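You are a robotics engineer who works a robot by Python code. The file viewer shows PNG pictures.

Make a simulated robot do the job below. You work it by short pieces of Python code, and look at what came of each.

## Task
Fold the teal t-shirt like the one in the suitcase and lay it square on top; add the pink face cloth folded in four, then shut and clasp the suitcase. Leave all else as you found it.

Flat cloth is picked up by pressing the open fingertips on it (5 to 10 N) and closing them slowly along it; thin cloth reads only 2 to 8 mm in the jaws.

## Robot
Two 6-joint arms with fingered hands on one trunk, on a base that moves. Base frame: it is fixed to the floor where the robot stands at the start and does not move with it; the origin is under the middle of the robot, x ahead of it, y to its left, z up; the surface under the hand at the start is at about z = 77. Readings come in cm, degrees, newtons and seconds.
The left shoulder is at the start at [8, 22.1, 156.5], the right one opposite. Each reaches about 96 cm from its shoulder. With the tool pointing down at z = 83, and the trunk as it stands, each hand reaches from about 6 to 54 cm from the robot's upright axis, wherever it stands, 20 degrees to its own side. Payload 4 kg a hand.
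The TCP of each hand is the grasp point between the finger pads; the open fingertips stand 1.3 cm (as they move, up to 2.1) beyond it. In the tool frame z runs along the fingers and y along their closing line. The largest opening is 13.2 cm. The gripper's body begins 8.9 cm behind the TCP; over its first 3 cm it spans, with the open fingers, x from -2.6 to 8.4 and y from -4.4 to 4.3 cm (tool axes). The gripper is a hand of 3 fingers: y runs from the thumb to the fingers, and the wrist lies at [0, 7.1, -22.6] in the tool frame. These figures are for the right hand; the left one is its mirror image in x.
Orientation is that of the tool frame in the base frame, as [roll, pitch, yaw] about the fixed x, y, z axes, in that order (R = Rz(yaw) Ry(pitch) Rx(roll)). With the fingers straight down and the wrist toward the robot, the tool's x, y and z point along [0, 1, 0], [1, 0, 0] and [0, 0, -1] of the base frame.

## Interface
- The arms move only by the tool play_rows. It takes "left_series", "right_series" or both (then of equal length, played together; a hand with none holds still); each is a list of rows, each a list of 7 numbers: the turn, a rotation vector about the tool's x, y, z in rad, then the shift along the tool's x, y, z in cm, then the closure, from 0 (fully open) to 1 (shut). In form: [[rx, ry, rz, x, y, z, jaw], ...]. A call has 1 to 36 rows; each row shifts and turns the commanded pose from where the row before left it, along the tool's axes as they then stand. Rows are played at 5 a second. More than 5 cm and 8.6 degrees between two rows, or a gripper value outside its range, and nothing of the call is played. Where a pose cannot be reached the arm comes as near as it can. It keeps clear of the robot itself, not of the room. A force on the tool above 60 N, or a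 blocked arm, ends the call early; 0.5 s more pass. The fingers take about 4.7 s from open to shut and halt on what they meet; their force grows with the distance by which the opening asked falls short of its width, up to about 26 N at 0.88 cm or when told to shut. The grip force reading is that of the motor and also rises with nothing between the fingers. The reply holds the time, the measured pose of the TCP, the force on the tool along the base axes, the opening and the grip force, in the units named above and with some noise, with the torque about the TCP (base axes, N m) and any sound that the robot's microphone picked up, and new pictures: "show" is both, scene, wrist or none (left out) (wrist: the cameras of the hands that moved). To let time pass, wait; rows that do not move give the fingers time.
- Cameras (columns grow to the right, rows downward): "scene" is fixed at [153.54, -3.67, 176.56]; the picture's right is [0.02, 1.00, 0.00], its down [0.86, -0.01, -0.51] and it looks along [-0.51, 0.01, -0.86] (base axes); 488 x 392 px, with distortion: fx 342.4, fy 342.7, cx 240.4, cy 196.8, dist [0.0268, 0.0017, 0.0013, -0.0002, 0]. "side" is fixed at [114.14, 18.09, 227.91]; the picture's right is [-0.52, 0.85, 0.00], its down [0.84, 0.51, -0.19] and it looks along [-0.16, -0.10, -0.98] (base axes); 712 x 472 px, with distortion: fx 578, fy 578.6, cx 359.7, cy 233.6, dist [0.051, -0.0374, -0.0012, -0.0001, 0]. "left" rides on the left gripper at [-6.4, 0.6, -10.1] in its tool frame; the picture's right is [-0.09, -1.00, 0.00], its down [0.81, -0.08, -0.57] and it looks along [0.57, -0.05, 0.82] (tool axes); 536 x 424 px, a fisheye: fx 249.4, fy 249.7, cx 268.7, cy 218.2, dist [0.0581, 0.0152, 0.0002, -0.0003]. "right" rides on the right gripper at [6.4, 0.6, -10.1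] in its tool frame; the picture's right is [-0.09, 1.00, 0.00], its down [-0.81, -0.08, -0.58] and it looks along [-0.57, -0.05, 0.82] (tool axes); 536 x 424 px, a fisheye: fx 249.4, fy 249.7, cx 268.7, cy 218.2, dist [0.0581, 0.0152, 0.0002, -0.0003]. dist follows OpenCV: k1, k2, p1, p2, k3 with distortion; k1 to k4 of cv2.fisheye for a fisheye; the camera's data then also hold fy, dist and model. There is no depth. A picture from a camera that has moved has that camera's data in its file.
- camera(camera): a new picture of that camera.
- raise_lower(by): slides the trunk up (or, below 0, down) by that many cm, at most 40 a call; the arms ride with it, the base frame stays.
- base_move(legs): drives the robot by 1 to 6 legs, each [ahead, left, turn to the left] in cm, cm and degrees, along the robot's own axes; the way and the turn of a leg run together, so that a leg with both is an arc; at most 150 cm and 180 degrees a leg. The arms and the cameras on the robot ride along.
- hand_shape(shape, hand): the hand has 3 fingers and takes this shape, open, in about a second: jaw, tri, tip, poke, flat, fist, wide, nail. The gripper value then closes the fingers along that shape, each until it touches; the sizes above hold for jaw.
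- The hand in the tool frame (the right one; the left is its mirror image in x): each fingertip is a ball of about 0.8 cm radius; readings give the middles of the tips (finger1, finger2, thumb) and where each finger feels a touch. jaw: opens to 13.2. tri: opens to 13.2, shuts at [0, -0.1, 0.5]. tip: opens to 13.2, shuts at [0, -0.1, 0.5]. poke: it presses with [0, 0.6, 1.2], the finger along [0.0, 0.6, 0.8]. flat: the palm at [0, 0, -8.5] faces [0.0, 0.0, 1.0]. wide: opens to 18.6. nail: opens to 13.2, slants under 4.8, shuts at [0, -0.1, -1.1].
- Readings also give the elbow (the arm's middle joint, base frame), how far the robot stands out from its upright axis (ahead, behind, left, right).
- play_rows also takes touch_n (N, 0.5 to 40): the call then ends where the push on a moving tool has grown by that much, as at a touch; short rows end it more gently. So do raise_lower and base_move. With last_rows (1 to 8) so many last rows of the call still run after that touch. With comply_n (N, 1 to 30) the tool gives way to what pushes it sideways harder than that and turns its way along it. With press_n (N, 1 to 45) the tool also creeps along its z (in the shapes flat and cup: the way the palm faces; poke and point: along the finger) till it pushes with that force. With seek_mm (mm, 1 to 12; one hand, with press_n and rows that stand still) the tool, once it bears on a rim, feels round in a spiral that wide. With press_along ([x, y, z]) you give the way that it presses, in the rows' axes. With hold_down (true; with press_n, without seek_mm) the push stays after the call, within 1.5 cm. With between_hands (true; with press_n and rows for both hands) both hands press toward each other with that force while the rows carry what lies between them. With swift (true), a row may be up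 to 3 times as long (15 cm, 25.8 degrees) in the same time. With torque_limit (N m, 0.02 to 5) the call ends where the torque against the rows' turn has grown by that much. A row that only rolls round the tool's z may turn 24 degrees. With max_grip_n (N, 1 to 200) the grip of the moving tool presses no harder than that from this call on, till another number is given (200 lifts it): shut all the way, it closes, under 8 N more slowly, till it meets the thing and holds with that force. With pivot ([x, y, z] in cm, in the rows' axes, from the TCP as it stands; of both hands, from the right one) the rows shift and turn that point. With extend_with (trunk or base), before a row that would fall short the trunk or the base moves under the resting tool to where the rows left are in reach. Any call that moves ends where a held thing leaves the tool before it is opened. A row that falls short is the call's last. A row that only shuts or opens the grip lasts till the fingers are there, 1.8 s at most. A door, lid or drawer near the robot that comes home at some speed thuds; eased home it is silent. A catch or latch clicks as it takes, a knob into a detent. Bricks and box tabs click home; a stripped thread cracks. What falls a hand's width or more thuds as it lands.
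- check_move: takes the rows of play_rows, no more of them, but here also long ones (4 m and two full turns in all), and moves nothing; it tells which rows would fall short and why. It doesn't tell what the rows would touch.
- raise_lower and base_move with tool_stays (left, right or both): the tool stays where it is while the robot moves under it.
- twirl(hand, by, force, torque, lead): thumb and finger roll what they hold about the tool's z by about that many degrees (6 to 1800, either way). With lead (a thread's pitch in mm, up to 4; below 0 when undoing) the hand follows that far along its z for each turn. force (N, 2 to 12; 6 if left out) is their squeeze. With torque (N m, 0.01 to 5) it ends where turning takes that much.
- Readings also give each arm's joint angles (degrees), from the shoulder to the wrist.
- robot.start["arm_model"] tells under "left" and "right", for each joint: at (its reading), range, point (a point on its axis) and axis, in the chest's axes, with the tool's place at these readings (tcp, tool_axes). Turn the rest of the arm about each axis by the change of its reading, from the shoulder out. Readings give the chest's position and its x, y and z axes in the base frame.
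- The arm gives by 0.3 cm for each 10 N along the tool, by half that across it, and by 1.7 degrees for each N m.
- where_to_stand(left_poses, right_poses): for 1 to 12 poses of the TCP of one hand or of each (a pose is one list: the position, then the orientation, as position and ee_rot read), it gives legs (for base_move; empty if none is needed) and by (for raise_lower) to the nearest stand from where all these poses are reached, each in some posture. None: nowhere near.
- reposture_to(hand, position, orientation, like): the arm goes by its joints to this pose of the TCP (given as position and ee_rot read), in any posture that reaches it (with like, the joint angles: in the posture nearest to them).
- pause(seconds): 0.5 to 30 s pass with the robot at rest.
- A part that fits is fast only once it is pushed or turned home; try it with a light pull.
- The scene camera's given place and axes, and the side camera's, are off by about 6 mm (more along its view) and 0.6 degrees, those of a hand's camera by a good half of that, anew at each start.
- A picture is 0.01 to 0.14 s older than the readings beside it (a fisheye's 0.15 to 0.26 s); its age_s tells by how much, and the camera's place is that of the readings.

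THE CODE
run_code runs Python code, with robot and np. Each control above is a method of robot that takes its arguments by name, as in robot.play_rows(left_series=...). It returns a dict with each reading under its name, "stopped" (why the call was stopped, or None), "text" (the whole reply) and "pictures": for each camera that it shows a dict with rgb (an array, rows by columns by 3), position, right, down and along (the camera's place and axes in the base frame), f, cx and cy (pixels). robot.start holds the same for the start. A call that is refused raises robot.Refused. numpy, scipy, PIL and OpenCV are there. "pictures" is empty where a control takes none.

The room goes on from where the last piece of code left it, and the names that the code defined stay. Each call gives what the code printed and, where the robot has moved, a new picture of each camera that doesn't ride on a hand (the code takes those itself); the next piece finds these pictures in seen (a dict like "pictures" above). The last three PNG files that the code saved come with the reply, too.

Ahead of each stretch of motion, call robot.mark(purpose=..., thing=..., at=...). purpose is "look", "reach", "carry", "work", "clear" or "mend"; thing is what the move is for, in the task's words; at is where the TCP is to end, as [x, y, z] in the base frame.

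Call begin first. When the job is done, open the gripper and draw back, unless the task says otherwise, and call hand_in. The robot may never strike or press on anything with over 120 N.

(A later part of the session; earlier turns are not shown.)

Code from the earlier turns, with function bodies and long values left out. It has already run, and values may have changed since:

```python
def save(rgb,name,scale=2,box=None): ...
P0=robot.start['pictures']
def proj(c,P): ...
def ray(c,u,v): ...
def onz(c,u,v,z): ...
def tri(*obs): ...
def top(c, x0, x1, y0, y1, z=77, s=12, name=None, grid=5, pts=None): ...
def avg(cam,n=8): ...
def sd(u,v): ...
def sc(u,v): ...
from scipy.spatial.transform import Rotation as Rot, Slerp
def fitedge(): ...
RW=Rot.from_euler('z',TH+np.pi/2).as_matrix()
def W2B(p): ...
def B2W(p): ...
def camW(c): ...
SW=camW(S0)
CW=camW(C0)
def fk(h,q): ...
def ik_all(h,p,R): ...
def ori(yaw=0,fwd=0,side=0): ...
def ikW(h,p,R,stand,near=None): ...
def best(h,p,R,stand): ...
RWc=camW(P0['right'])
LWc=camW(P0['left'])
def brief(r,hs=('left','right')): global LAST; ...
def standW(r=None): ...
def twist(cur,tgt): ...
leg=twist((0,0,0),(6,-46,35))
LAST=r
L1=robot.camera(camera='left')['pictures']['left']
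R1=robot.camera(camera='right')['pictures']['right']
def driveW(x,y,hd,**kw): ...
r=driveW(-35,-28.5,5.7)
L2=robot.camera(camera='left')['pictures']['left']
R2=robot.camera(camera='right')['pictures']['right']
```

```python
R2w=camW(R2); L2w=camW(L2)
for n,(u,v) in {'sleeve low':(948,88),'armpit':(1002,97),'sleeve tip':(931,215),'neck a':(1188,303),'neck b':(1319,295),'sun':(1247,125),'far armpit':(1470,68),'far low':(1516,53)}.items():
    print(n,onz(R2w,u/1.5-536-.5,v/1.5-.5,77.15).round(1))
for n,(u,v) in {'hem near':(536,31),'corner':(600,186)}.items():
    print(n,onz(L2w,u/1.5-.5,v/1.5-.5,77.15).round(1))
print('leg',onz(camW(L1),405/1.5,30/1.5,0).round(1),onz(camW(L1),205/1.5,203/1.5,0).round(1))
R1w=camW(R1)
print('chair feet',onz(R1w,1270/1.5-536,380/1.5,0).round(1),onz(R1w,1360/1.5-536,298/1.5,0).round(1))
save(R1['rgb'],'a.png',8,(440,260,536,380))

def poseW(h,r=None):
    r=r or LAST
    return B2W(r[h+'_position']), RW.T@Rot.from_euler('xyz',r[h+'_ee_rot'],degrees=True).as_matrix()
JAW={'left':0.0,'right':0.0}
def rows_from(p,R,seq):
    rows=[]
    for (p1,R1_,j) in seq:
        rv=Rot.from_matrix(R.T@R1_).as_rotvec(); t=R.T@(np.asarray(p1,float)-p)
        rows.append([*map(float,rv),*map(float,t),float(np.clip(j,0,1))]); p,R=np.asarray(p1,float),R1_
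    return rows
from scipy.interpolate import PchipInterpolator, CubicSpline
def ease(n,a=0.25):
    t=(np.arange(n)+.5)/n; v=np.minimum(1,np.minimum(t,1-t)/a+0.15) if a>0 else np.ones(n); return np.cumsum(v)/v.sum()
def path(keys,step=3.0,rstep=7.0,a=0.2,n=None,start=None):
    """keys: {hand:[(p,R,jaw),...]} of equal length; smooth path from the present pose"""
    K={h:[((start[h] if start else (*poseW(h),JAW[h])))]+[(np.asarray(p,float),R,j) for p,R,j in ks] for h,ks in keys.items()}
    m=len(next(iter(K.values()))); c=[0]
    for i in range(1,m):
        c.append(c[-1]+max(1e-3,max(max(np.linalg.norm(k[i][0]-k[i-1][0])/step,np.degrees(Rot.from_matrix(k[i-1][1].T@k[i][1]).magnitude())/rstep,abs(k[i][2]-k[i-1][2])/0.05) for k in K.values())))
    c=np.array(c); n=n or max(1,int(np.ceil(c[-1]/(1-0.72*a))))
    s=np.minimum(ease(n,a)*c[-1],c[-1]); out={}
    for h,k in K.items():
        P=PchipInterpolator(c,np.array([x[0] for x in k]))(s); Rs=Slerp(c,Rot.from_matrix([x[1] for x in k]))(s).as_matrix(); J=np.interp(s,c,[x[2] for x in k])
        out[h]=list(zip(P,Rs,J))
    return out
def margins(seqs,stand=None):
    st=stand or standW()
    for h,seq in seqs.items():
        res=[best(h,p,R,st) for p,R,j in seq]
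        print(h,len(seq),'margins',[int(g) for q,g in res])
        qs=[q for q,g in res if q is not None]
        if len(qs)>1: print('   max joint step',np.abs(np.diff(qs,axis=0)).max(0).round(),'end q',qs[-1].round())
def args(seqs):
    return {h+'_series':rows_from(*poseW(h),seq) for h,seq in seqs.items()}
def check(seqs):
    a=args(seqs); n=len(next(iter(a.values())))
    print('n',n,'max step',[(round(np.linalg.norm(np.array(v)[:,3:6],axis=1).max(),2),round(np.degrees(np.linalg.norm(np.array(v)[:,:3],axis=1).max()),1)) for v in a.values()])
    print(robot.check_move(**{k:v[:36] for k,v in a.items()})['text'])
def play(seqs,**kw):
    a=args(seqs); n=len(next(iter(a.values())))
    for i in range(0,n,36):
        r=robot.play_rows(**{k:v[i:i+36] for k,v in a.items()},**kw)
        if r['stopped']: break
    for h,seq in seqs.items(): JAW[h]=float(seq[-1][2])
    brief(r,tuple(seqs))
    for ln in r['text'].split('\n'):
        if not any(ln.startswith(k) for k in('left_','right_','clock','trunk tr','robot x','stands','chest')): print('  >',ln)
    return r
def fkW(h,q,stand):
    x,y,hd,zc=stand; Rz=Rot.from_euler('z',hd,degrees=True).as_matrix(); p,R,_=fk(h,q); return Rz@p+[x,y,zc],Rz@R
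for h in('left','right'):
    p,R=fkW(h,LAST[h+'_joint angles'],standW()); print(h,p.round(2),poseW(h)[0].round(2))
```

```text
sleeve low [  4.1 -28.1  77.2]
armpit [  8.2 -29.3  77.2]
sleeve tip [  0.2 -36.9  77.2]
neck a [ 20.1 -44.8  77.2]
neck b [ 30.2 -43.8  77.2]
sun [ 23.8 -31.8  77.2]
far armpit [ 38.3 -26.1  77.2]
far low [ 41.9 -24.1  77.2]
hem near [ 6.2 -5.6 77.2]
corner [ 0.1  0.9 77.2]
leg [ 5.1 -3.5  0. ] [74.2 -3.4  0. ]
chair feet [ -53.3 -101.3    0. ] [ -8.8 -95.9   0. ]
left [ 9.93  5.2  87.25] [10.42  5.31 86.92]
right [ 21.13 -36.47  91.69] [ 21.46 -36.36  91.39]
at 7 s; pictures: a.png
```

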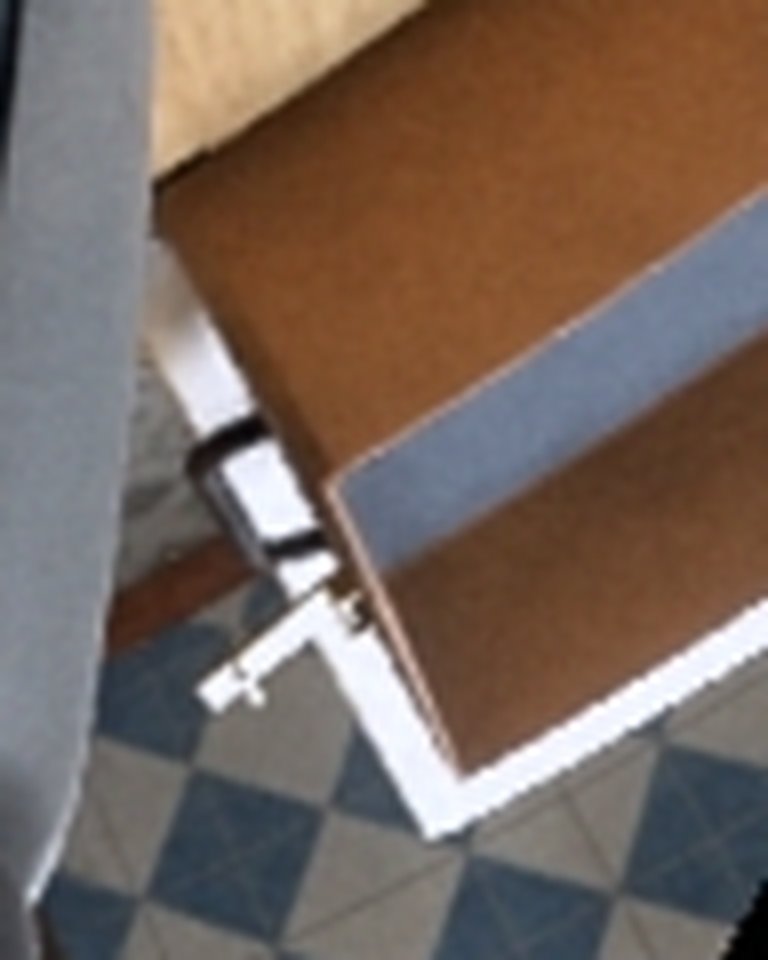

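```python
Hh=np.array([21.1,-4.25,0]); ud=np.array([0.099,-0.995,0]); vd=np.array([0.995,0.099,0])
def sh(u,v,z): return Hh+u*ud+v*vd+[0,0,z]
def oriT(yaw,tx=0,ty=0):
    """yaw of tool y in W; fingers tilted toward +X by tx, toward +Y by ty"""
    return Rot.from_euler('x',ty,degrees=True).as_matrix()@Rot.from_euler('y',-tx,degrees=True).as_matrix()@ori(yaw)
YL,YR=-170,181
def jpath(goal,n,jaw,stand=None):
    st=stand or standW(); out={}
    for h,(p,R) in goal.items():
        p0,R0=poseW(h); q0=min(ik_all_W(h,p0,R0,st),key=lambda t:np.abs(t[0]-LAST[h+'_joint angles']).sum())[0]; q1=best(h,p,R,st)[0]
        s=ease(n,0.2); seq=[]
        for t in s:
            pp,RR=fkW(h,q0+(q1-q0)*t,st); U,_,Vt=np.linalg.svd(RR); RR=U@Vt
            seq.append((p0+(np.asarray(p)-p0)*t,RR,JAW[h]+(jaw-JAW[h])*t))
        seq[-1]=(np.asarray(p,float),R,jaw); out[h]=seq
    return out
def ik_all_W(h,p,R,stand):
    x,y,hd,zc=stand; Rz=Rot.from_euler('z',hd,degrees=True).as_matrix()
    return ik_all(h,Rz.T@(np.asarray(p,float)-[x,y,zc]),Rz.T@R)
A=jpath({'left':(sh(2.6,-8.4,88),ori(YL)),'right':(sh(34.2,-8.4,88),ori(YR))},27,0.5)
margins(A); check(A)
st=standW()[:3]+(150,)
for h,u,yw in(('left',2.6,YL),('right',34.2,YR)):
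    Y=sh(u,-8.4,0)[1]
    for X,z,tx in((14,79,0),(14,95,0),(12,108,0),(5,110,0),(5,110,15),(5,110,30),(10,103,0),(20,93,0),(33,80,0),(33,80,15),(33,80,25)):
        q,g=best(h,[X,Y,z],oriT(yw,tx),st); print(h,X,z,tx,int(g),None if q is None else q.round())
```

```text
left 27 margins [2, 2, 3, 5, 8, 10, 14, 17, 20, 24, 27, 30, 34, 37, 40, 43, 46, 49, 43, 37, 32, 26, 21, 18, 15, 13, 12]
   max joint step [2. 2. 0. 3. 1. 3. 8.] end q [ -11.   -2.    0.   84.  -13.  -43. -160.]
right 27 margins [0, 0, 0, 1, 3, 6, 9, 12, 15, 19, 23, 26, 30, 34, 37, 41, 44, 47, 50, 44, 37, 32, 26, 22, 19, 17, 16]
   max joint step [2. 3. 0. 4. 2. 4. 8.] end q [ -12.   -3.    0.   85.  -16.  -44. -155.]
n 27 max step [(np.float64(0.57), np.float64(8.2)), (np.float64(0.3), np.float64(8.5))]
every row is in reach
left fingertips at the last pose, as now bent (base frame): [[46.4, -10.9, 87.6], [48.8, -11.0, 87.6], [48.6, 3.9, 87.7]]
right fingertips at the last pose, as now bent (base frame): [[78.9, -15.5, 87.6], [76.6, -15.0, 87.6], [81.0, -0.7, 87.7]]
left 14 79 0 13 [ -10.    0.    0.   77.  -14.  -39. -158.]
left 14 95 0 6 [ -10.   -2.    0.  106.  -10.  -66. -165.]
left 12 108 0 3 [ -11.    2.    0.  125.   -9.  -88. -169.]
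left 5 110 0 3 [ -12.   -6.    0.  138.  -10.  -93. -169.]
left 5 110 15 3 [ -13.  -18.    0.  143.  -12.  -72. -165.]
left 5 110 30 3 [ -15.  -30.    0.  144.  -19.  -46. -156.]
left 10 103 0 4 [ -11.   -4.    0.  123.   -9.  -80. -167.]
left 20 93 0 7 [ -10.    7.    0.   93.  -10.  -61. -165.]
left 33 80 0 -99 None
left 33 80 15 31 [  -9.   29.    0.   34.  -48.  -12. -123.]
left 33 80 25 35 [ -10.   24.    0.   37. -112.  -10.  -59.]
right 14 79 0 20 [ -13.   -5.    0.   83.  -18.  -41. -152.]
right 14 95 0 11 [ -13.   -7.    0.  112.  -13.  -67. -161.]
right 12 108 0 7 [ -14.   -3.    0.  131.  -12.  -90. -165.]
right 5 110 0 4 [ -20.  -10.    0.  142.  -16.  -94. -161.]
right 5 110 15 1 [ -27.  -22.    0.  146.  -27.  -76. -153.]
right 5 110 30 2 [ -36.  -32.    0.  145.  -47.  -59. -135.]
right 10 103 0 10 [ -15.   -9.    0.  128.  -14.  -81. -161.]
right 20 93 0 9 [ -10.    1.    0.  100.  -11.  -62. -163.]
right 33 80 0 14 [  -6.   29.    0.   39.  -15.  -29. -158.]
right 33 80 15 34 [  -7.   18.    0.   50.  -37.  -18. -137.]
right 33 80 25 49 [ -8.  15.   0.  51. -83. -13. -91.]
at 7 s; pictures: scene, side
```

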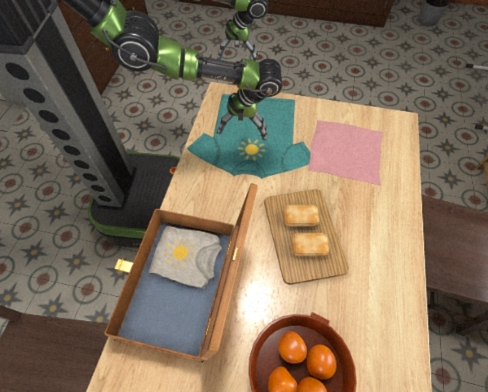

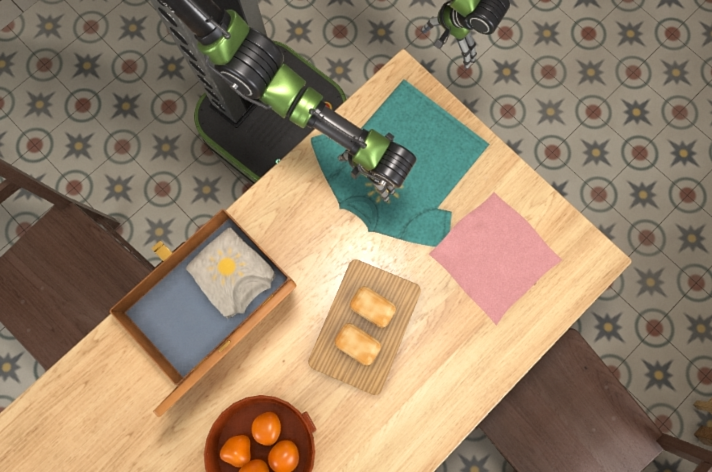

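```python
YL,YR=-167,180
A=jpath({'left':(sh(2.6,-8.4,88),ori(YL)),'right':(sh(34.2,-8.4,88),ori(YR))},27,0.5)
robot.mark(purpose='reach',thing='teal t-shirt',at=W2B(sh(34.2,-8.4,79)).tolist())
r=play(A)
r=robot.raise_lower(by=-7); brief(r); print(r['left_fingertips'],r['right_fingertips'],standW())
def hands(name='a.png',scale=1.5):
    global LC,RC
    LC=camW(robot.camera(camera='left')['pictures']['left']); RC=camW(robot.camera(camera='right')['pictures']['right'])
    save(np.hstack([LC['rgb'],RC['rgb']]),name,scale)
hands()
a=top(LC,0,30,-22,5,77.15,18,'b.png',pts=[sh(2.6,-8.4,0)]); a=top(RC,0,30,-52,-22,77.15,18,'c.png',pts=[sh(34.2,-8.4,0)])
```

```text
t 14.0 stopped: None
  left W [12.87 -7.72 88.07] z [-0.  0. -1.] yaw -166.9 F [ 0.1  0.8 -1. ] w 6.64 g 0.0 q [ -12   -3    0   86  -17  -45 -154]
  right W [ 16.01 -39.21  88.08] z [ 0.  0. -1.] yaw 179.8 F [0.4 0.4 0.2] w 6.6 g 0.0 q [ -12   -4    0   86  -16  -45 -154]
  > left joints allow a turn about the tool's z of: [10.0, -340.0]
  > right joints allow a turn about the tool's z of: [150.0, -10.0]
t 15.4 stopped: None
  left W [12.92 -7.78 81.21] z [-0.  0. -1.] yaw -166.9 F [ 0.1  0.  -0.5] w 6.64 g 0.1 q [ -12   -3    0   86  -17  -46 -154]
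  right W [ 15.98 -39.25  81.13] z [ 0.  0. -1.] yaw 179.8 F [-0.3 -0.1  0.6] w 6.6 g 0.1 q [ -12   -4    0   87  -16  -45 -154]
[[-1.17, 4.24, 0.47], [1.2, 4.31, 0.52], [-0.02, -4.19, 0.42]] [[1.22, 4.05, 0.49], [-1.21, 4.12, 0.54], [-0.04, -4.17, 0.35]] (np.float64(-34.580201883854684), np.float64(-29.211753416593332), 6.700000000000003, 149.47)
at 15 s; pictures: scene, side, a.png, b.png, c.png
```

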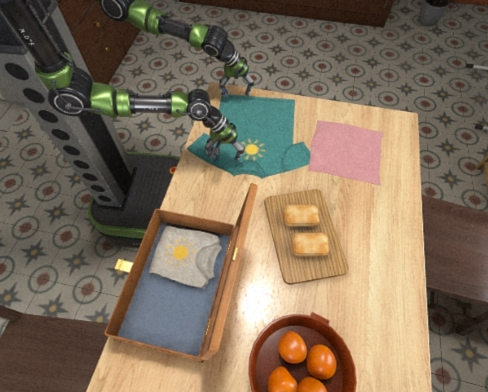

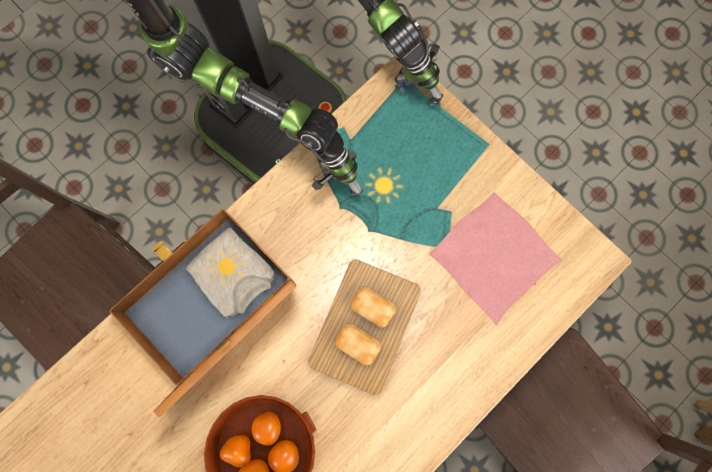

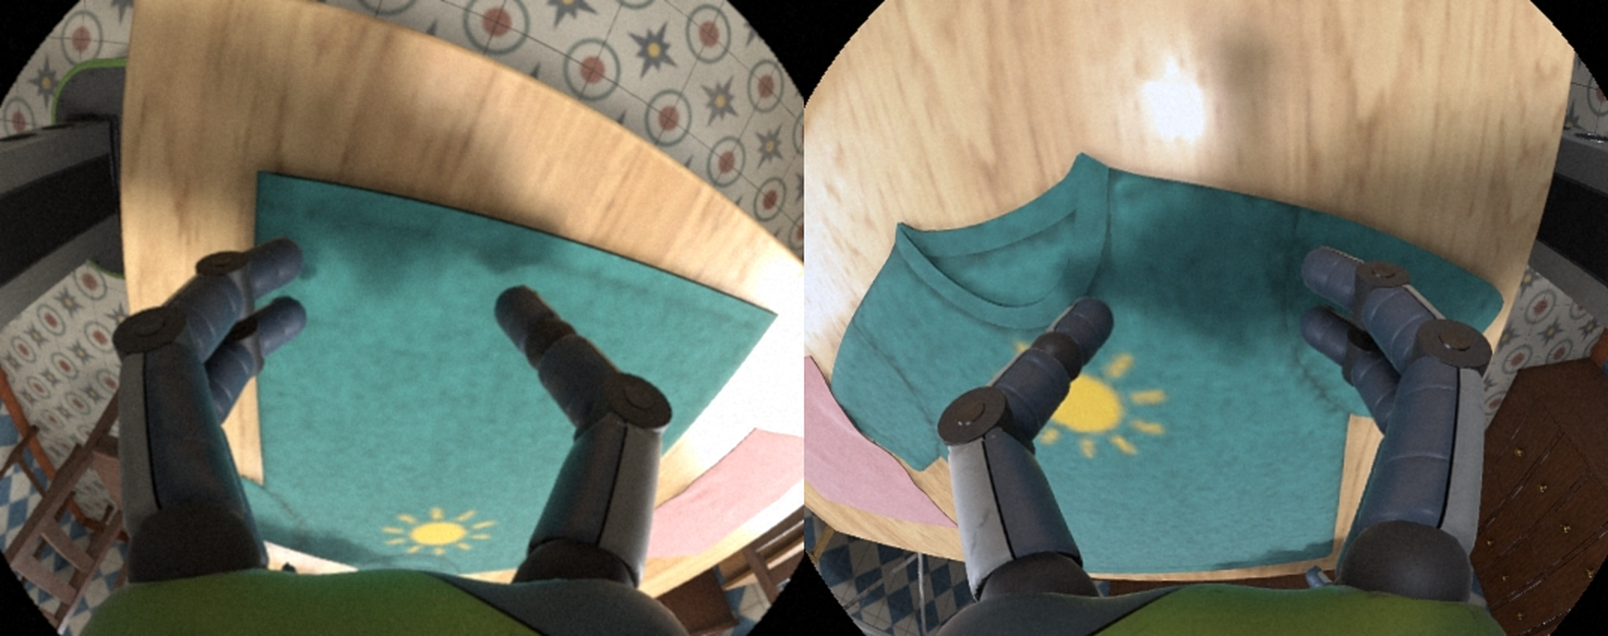

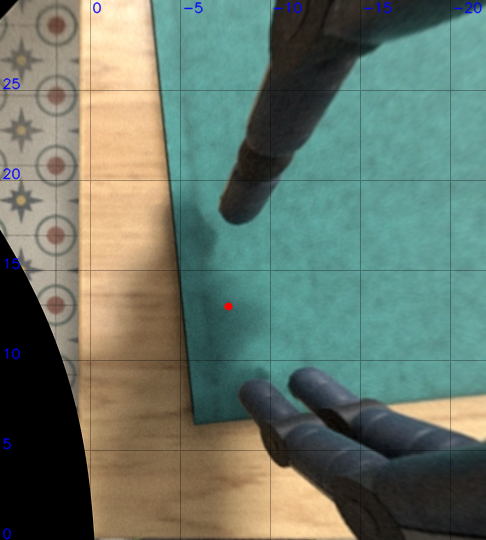

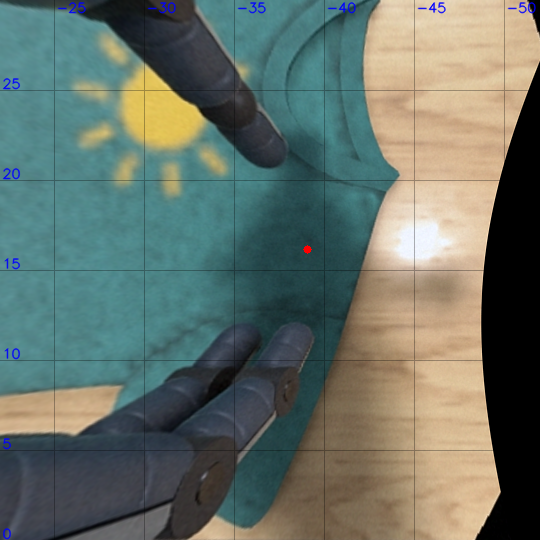

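```python
pl,Rl=poseW('left'); pr,Rr=poseW('right')
tl=sh(2.6,-8.3,0); tr=sh(34.0,-8.3,0)
A={'left':[(tl+[0,0,z],ori(YL),0.5) for z in (80.5,79.9,79.4,79.0,78.7,78.4,78.1,77.8,77.5)],
   'right':[(tr+[0,0,z],ori(YR),0.5) for z in (80.5,79.9,79.4,79.0,78.7,78.4,78.1,77.8,77.5)]}
r=play(A,touch_n=4)
def still(hs,jaws): return {h+'_series':[[0,0,0,0,0,0,float(j)] for j in jaws] for h in hs}
def tell(r,hs=('left','right')):
    brief(r,hs)
    for ln in r['text'].split('\n'):
        if not any(ln.startswith(k) for k in('left_','right_','clock','trunk tr','robot x','stands','chest')) and 'joints allow' not in ln: print('  >',ln)
    for h in hs: print('  ',h,{k[len(h)+1:]:v for k,v in r.items() if k.startswith(h) and any(s in k for s in('tips','touch','feel'))})
if max(poseW('left')[0][2],poseW('right')[0][2])<79.3 and r['stopped']:
    robot.mark(purpose='work',thing='teal t-shirt',at=W2B(tr+[0,0,78.4]).tolist())
    r=robot.play_rows(**still(('left','right'),[.5]*4+list(np.linspace(.5,1,17)[1:])+[1,1]),press_n=7); tell(r); JAW.update(left=1,right=1)
hands()
```

```text
t 17.5 stopped: stopped in row 7 (left hand): the force on the tool changed by as much as was asked; the commanded pose now lies on the row's line, as far along as the tool got
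  left W [13.1  -7.69 78.67] z [-0.  0. -1.] yaw -166.9 F [-0.6  0.5  0.6] w 6.6 g 0.0 q [ -12   -2    0   80  -18  -41 -152]
  right W [ 16.31 -38.83  78.67] z [-0.  0. -1.] yaw -179.7 F [-0.1  0.7  0.7] w 6.56 g 0.0 q [ -12   -2    0   81  -18  -41 -152]
  > left joints allow a turn about the tool's z of: [10.0, -340.0]
  > right joints allow a turn about the tool's z of: [340.0, -10.0]
  > stopped in row 7 (left hand): the force on the tool changed by as much as was asked; the commanded pose now lies on the row's line, as far along as the tool got
t 27.2 stopped: None
  left W [13.09 -7.68 78.37] z [ 0.  0. -1.] yaw -167.0 F [-1.1  1.1  6.9] w 0.92 g 26.0 q [ -12   -1    0   79  -18  -40 -152]
  right W [ 16.27 -38.79  78.31] z [ 0.  0. -1.] yaw -179.7 F [-0.6  0.1  8. ] w 1.24 g 25.9 q [ -12   -2    0   79  -18  -40 -152]
   left {'fingertips': [[-1.17, 0.72, 0.36], [1.23, 0.69, 0.3], [-0.01, -0.78, 0.17]]}
   right {'fingertips': [[1.15, 0.89, 0.37], [-1.3, 0.87, 0.31], [0.07, -1.01, 0.1]]}
at 27 s; pictures: scene, side, a.png
```

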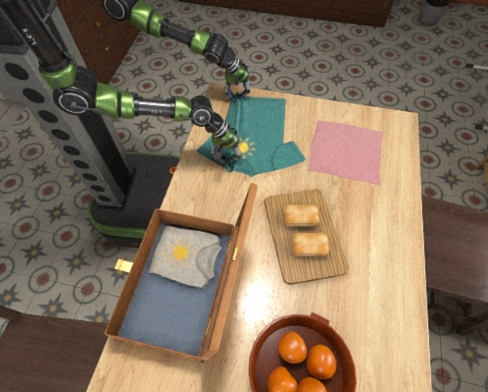

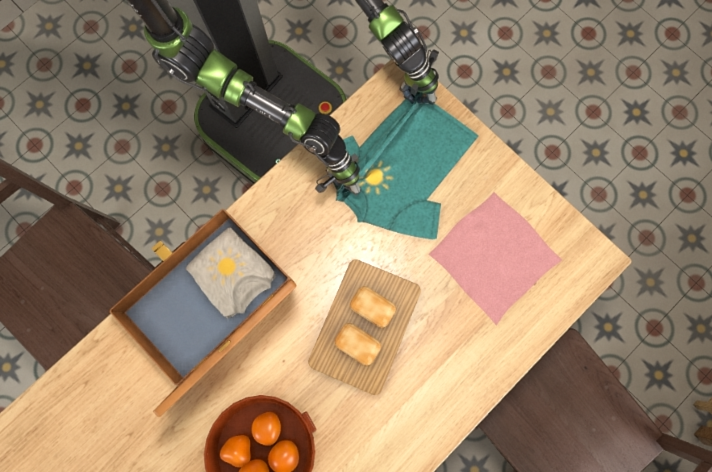

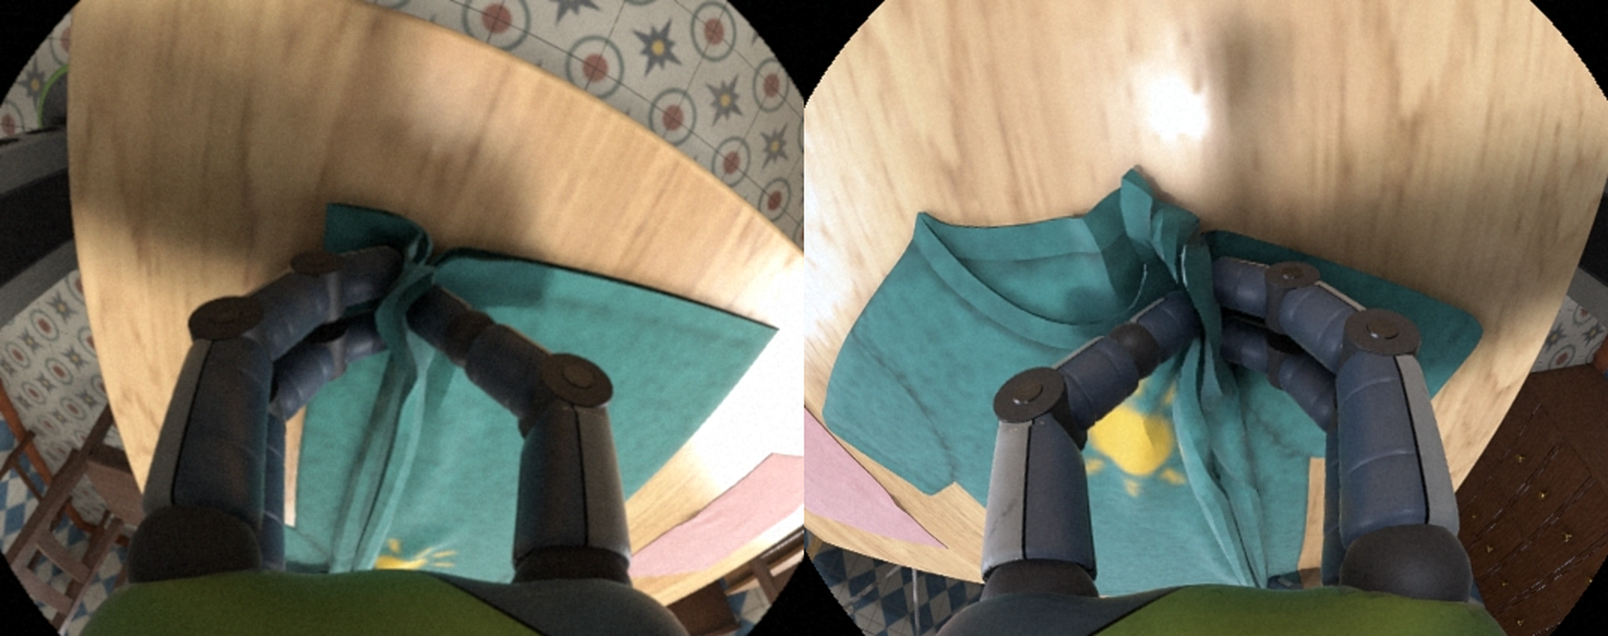

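```python
def two(X,z,yl=-7.2,yr=-38.6,tx=0,j=1,dx=0,dz=0,yawl=None,yawr=None):
    return (np.array([X-dx,yl,z-dz]),oriT(yawl if yawl is not None else YL,tx),j),(np.array([X+dx,yr,z+dz]),oriT(yawr if yawr is not None else YR,tx),j)
def keys2(lst): return {'left':[a for a,b in lst],'right':[b for a,b in lst]}
K=keys2([two(14.7,83,-7.6,-38.8,dx=1.5),two(13.5,94,-7.4,-38.7,dx=1,yawl=-166,yawr=178),two(9,104,dx=.3,yawl=-165,yawr=176),two(3,108,yawl=-165,yawr=175)])
A=path(K,step=2.2); margins(A); check(A)
ok=all(best(h,p,R,standW())[1]>1 for h in A for p,R,j in A[h])
if ok:
    robot.mark(purpose='work',thing='teal t-shirt',at=W2B([3,-38.6,108]).tolist())
    r=play(A); hands()
    c=robot.camera(camera='scene')['pictures']['scene']; save(c['rgb'],'b.png',5,(140,0,340,180))
```

```text
left 19 margins [18, 17, 16, 15, 14, 13, 12, 12, 11, 10, 10, 9, 9, 8, 8, 8, 8, 8, 7]
   max joint step [0. 1. 0. 4. 1. 4. 1.] end q [ -12.  -11.    0.  139.  -13.  -91. -164.]
right 19 margins [20, 19, 18, 17, 16, 16, 16, 15, 15, 15, 15, 15, 15, 16, 14, 10, 7, 5, 4]
   max joint step [2. 1. 0. 4. 1. 4. 1.] end q [ -24.  -14.    0.  142.  -22.  -94. -152.]
n 19 max step [(np.float64(2.14), np.float64(0.2)), (np.float64(2.23), np.float64(0.4))]
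every row is in reach
left fingertips at the last pose, as now bent (base frame): [[43.9, -13.9, 107.4], [46.3, -13.7, 107.4], [45.1, -12.3, 107.6]]
right fingertips at the last pose, as now bent (base frame): [[76.5, -21.8, 107.4], [74.2, -21.0, 107.4], [76.0, -19.6, 107.6]]
t 31.5 stopped: None
  left W [  3.03  -7.07 107.72] z [-0. -0. -1.] yaw -165.1 F [ 0.3 -0.  -2.4] w 0.84 g 26.0 q [ -12  -11    0  140  -13  -90 -164]
  right W [  3.05 -38.51 107.76] z [-0. -0. -1.] yaw 175.2 F [0.2 1.3 0. ] w 1.24 g 25.7 q [ -24  -14    0  142  -22  -94 -153]
  > left joints allow a turn about the tool's z of: [0.0, -50.0]
  > right joints allow a turn about the tool's z of: [40.0, -20.0]
at 32 s; pictures: scene, side, a.png, b.png
```

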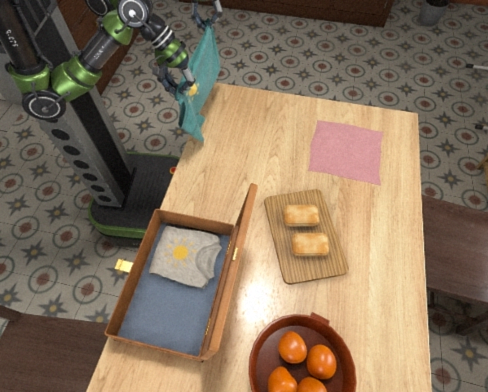

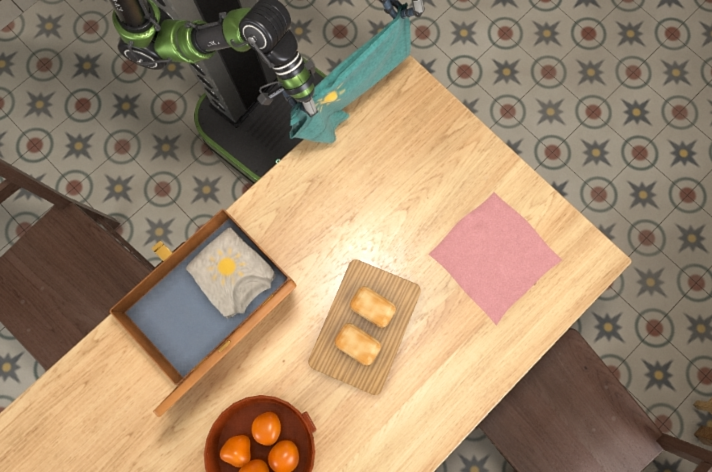

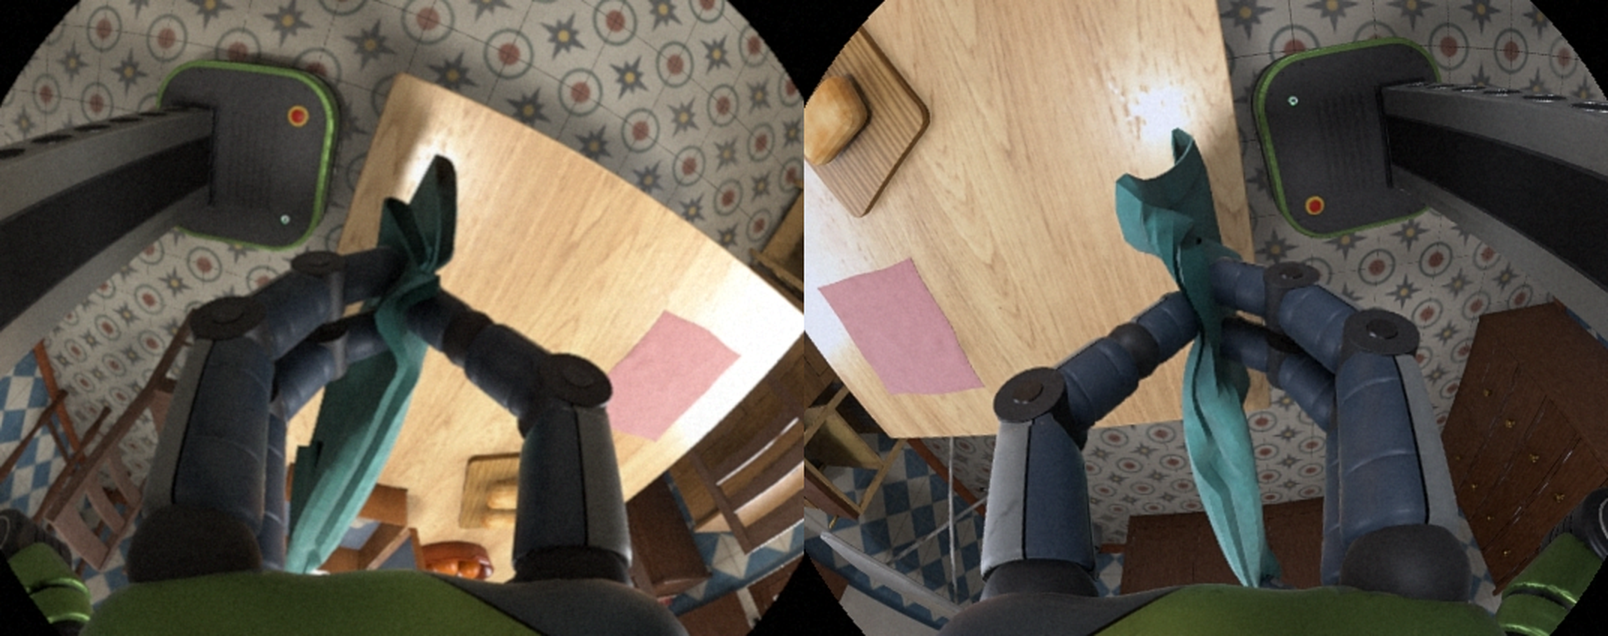

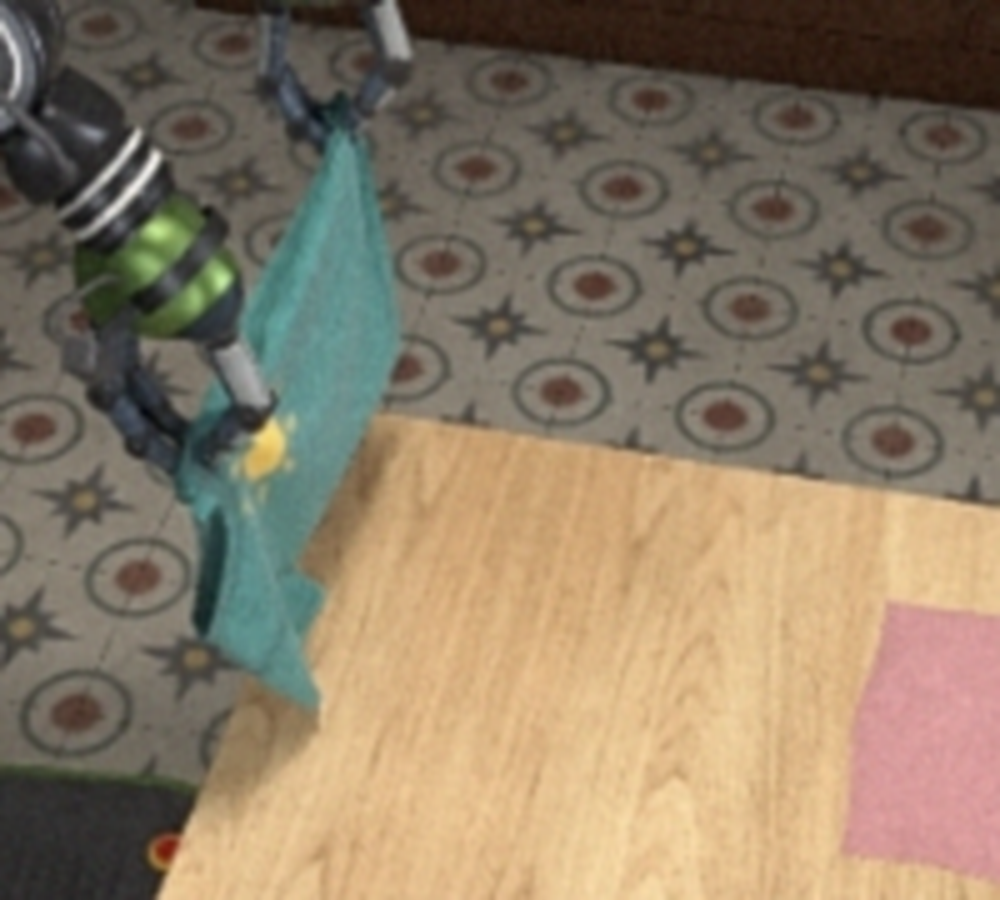

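```python
def fixed(n=6):
    global SW,CW
    SW=camW(avg('side',n)); CW=camW(avg('scene',n))
    SW['position']=SW['position']+[0.1,0.5,0]; CW['position']=CW['position']+[-0.6,0.5,0]
fixed()
save(SW['rgb'],'a.png',8,(280,0,430,160)); save(CW['rgb'],'b.png',8,(160,10,240,160))
print(tri((SW,333,142),(CW,203.2,141)), onz(SW,333,142,77.2), onz(CW,203.2,141,77.2))
```

```text
(array([  6.08, -33.14,  78.9 ]), [0.06, 0.06]) [  5.63753785 -32.76258101  77.2       ] [  5.47019381 -31.79836771  77.2       ]
at 32 s; pictures: a.png, b.png
```

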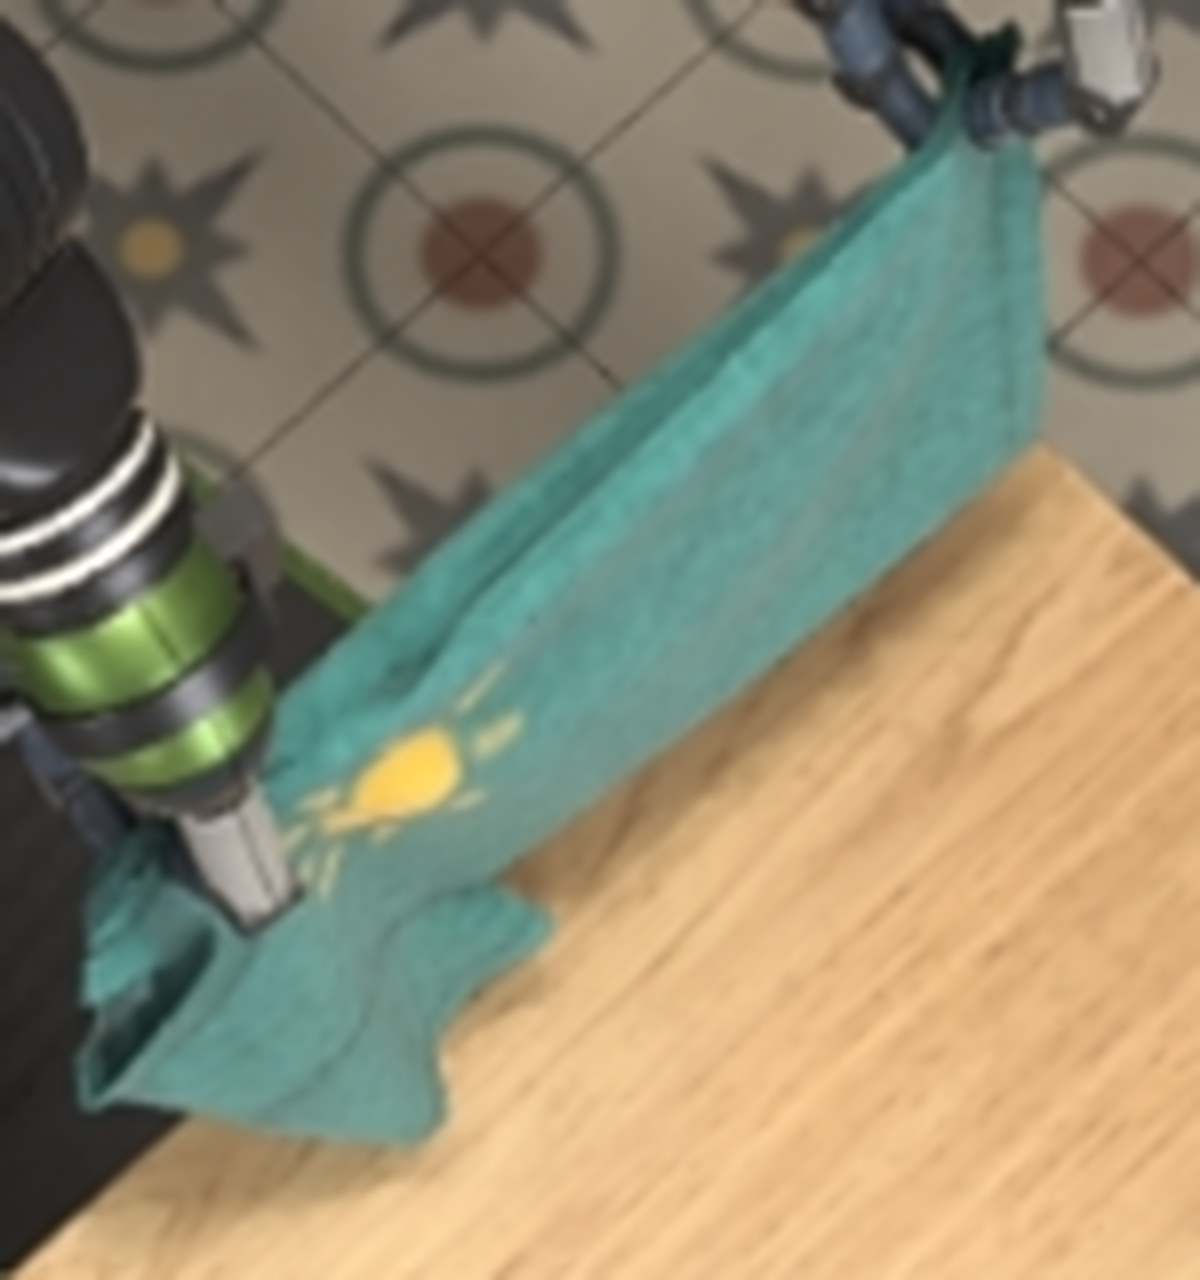

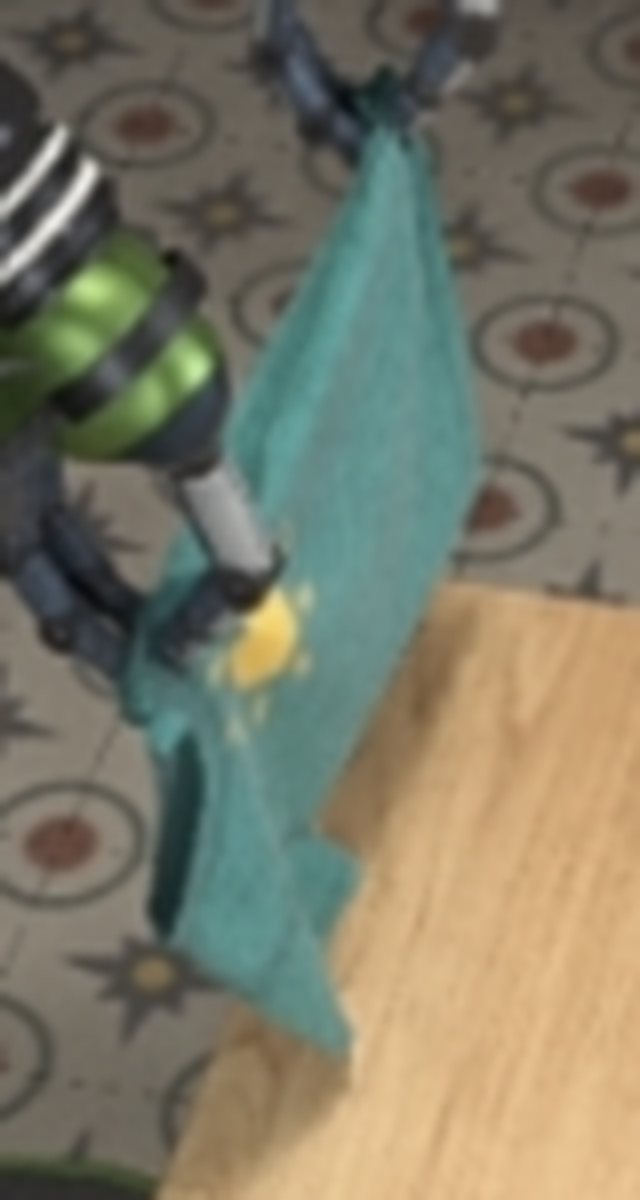

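```python
K=keys2([two(5.5,105.2,yawl=-165,yawr=175),two(12.5,102.8,yawl=-165,yawr=176),two(19.5,97.3,yawl=-166,yawr=177)])
A=path(K,step=1.8); margins(A)
robot.mark(purpose='work',thing='teal t-shirt',at=W2B([35,-38.6,79.6]).tolist())
r=play(A); hands(); fixed(3)
save(SW['rgb'],'b.png',6,(290,10,480,210)); save(CW['rgb'],'c.png',6,(170,20,300,180))
```

```text
left 13 margins [8, 8, 8, 8, 8, 8, 8, 8, 9, 9, 9, 9, 9]
   max joint step [0. 2. 0. 4. 0. 2. 0.] end q [ -10.    7.    0.  101.  -12.  -69. -162.]
right 13 margins [6, 8, 11, 13, 16, 15, 14, 14, 13, 13, 13, 13, 13]
   max joint step [2. 2. 0. 4. 1. 2. 1.] end q [ -11.    2.    0.  107.  -14.  -71. -159.]
t 35.3 stopped: None
  left W [19.45 -7.24 97.25] z [-0.01 -0.   -1.  ] yaw -166.1 F [-0.3 -0.8 -1. ] w 0.84 g 26.0 q [ -10    7    0  102  -12  -70 -162]
  right W [ 19.49 -38.7   97.23] z [-0.01  0.   -1.  ] yaw 176.9 F [-0.2  1.   0.1] w 1.24 g 26.1 q [ -11    2    0  108  -14  -72 -159]
  > left joints allow a turn about the tool's z of: [0.0, -90.0]
  > right joints allow a turn about the tool's z of: [80.0, -10.0]
at 36 s; pictures: scene, side, a.png, b.png, c.png
```

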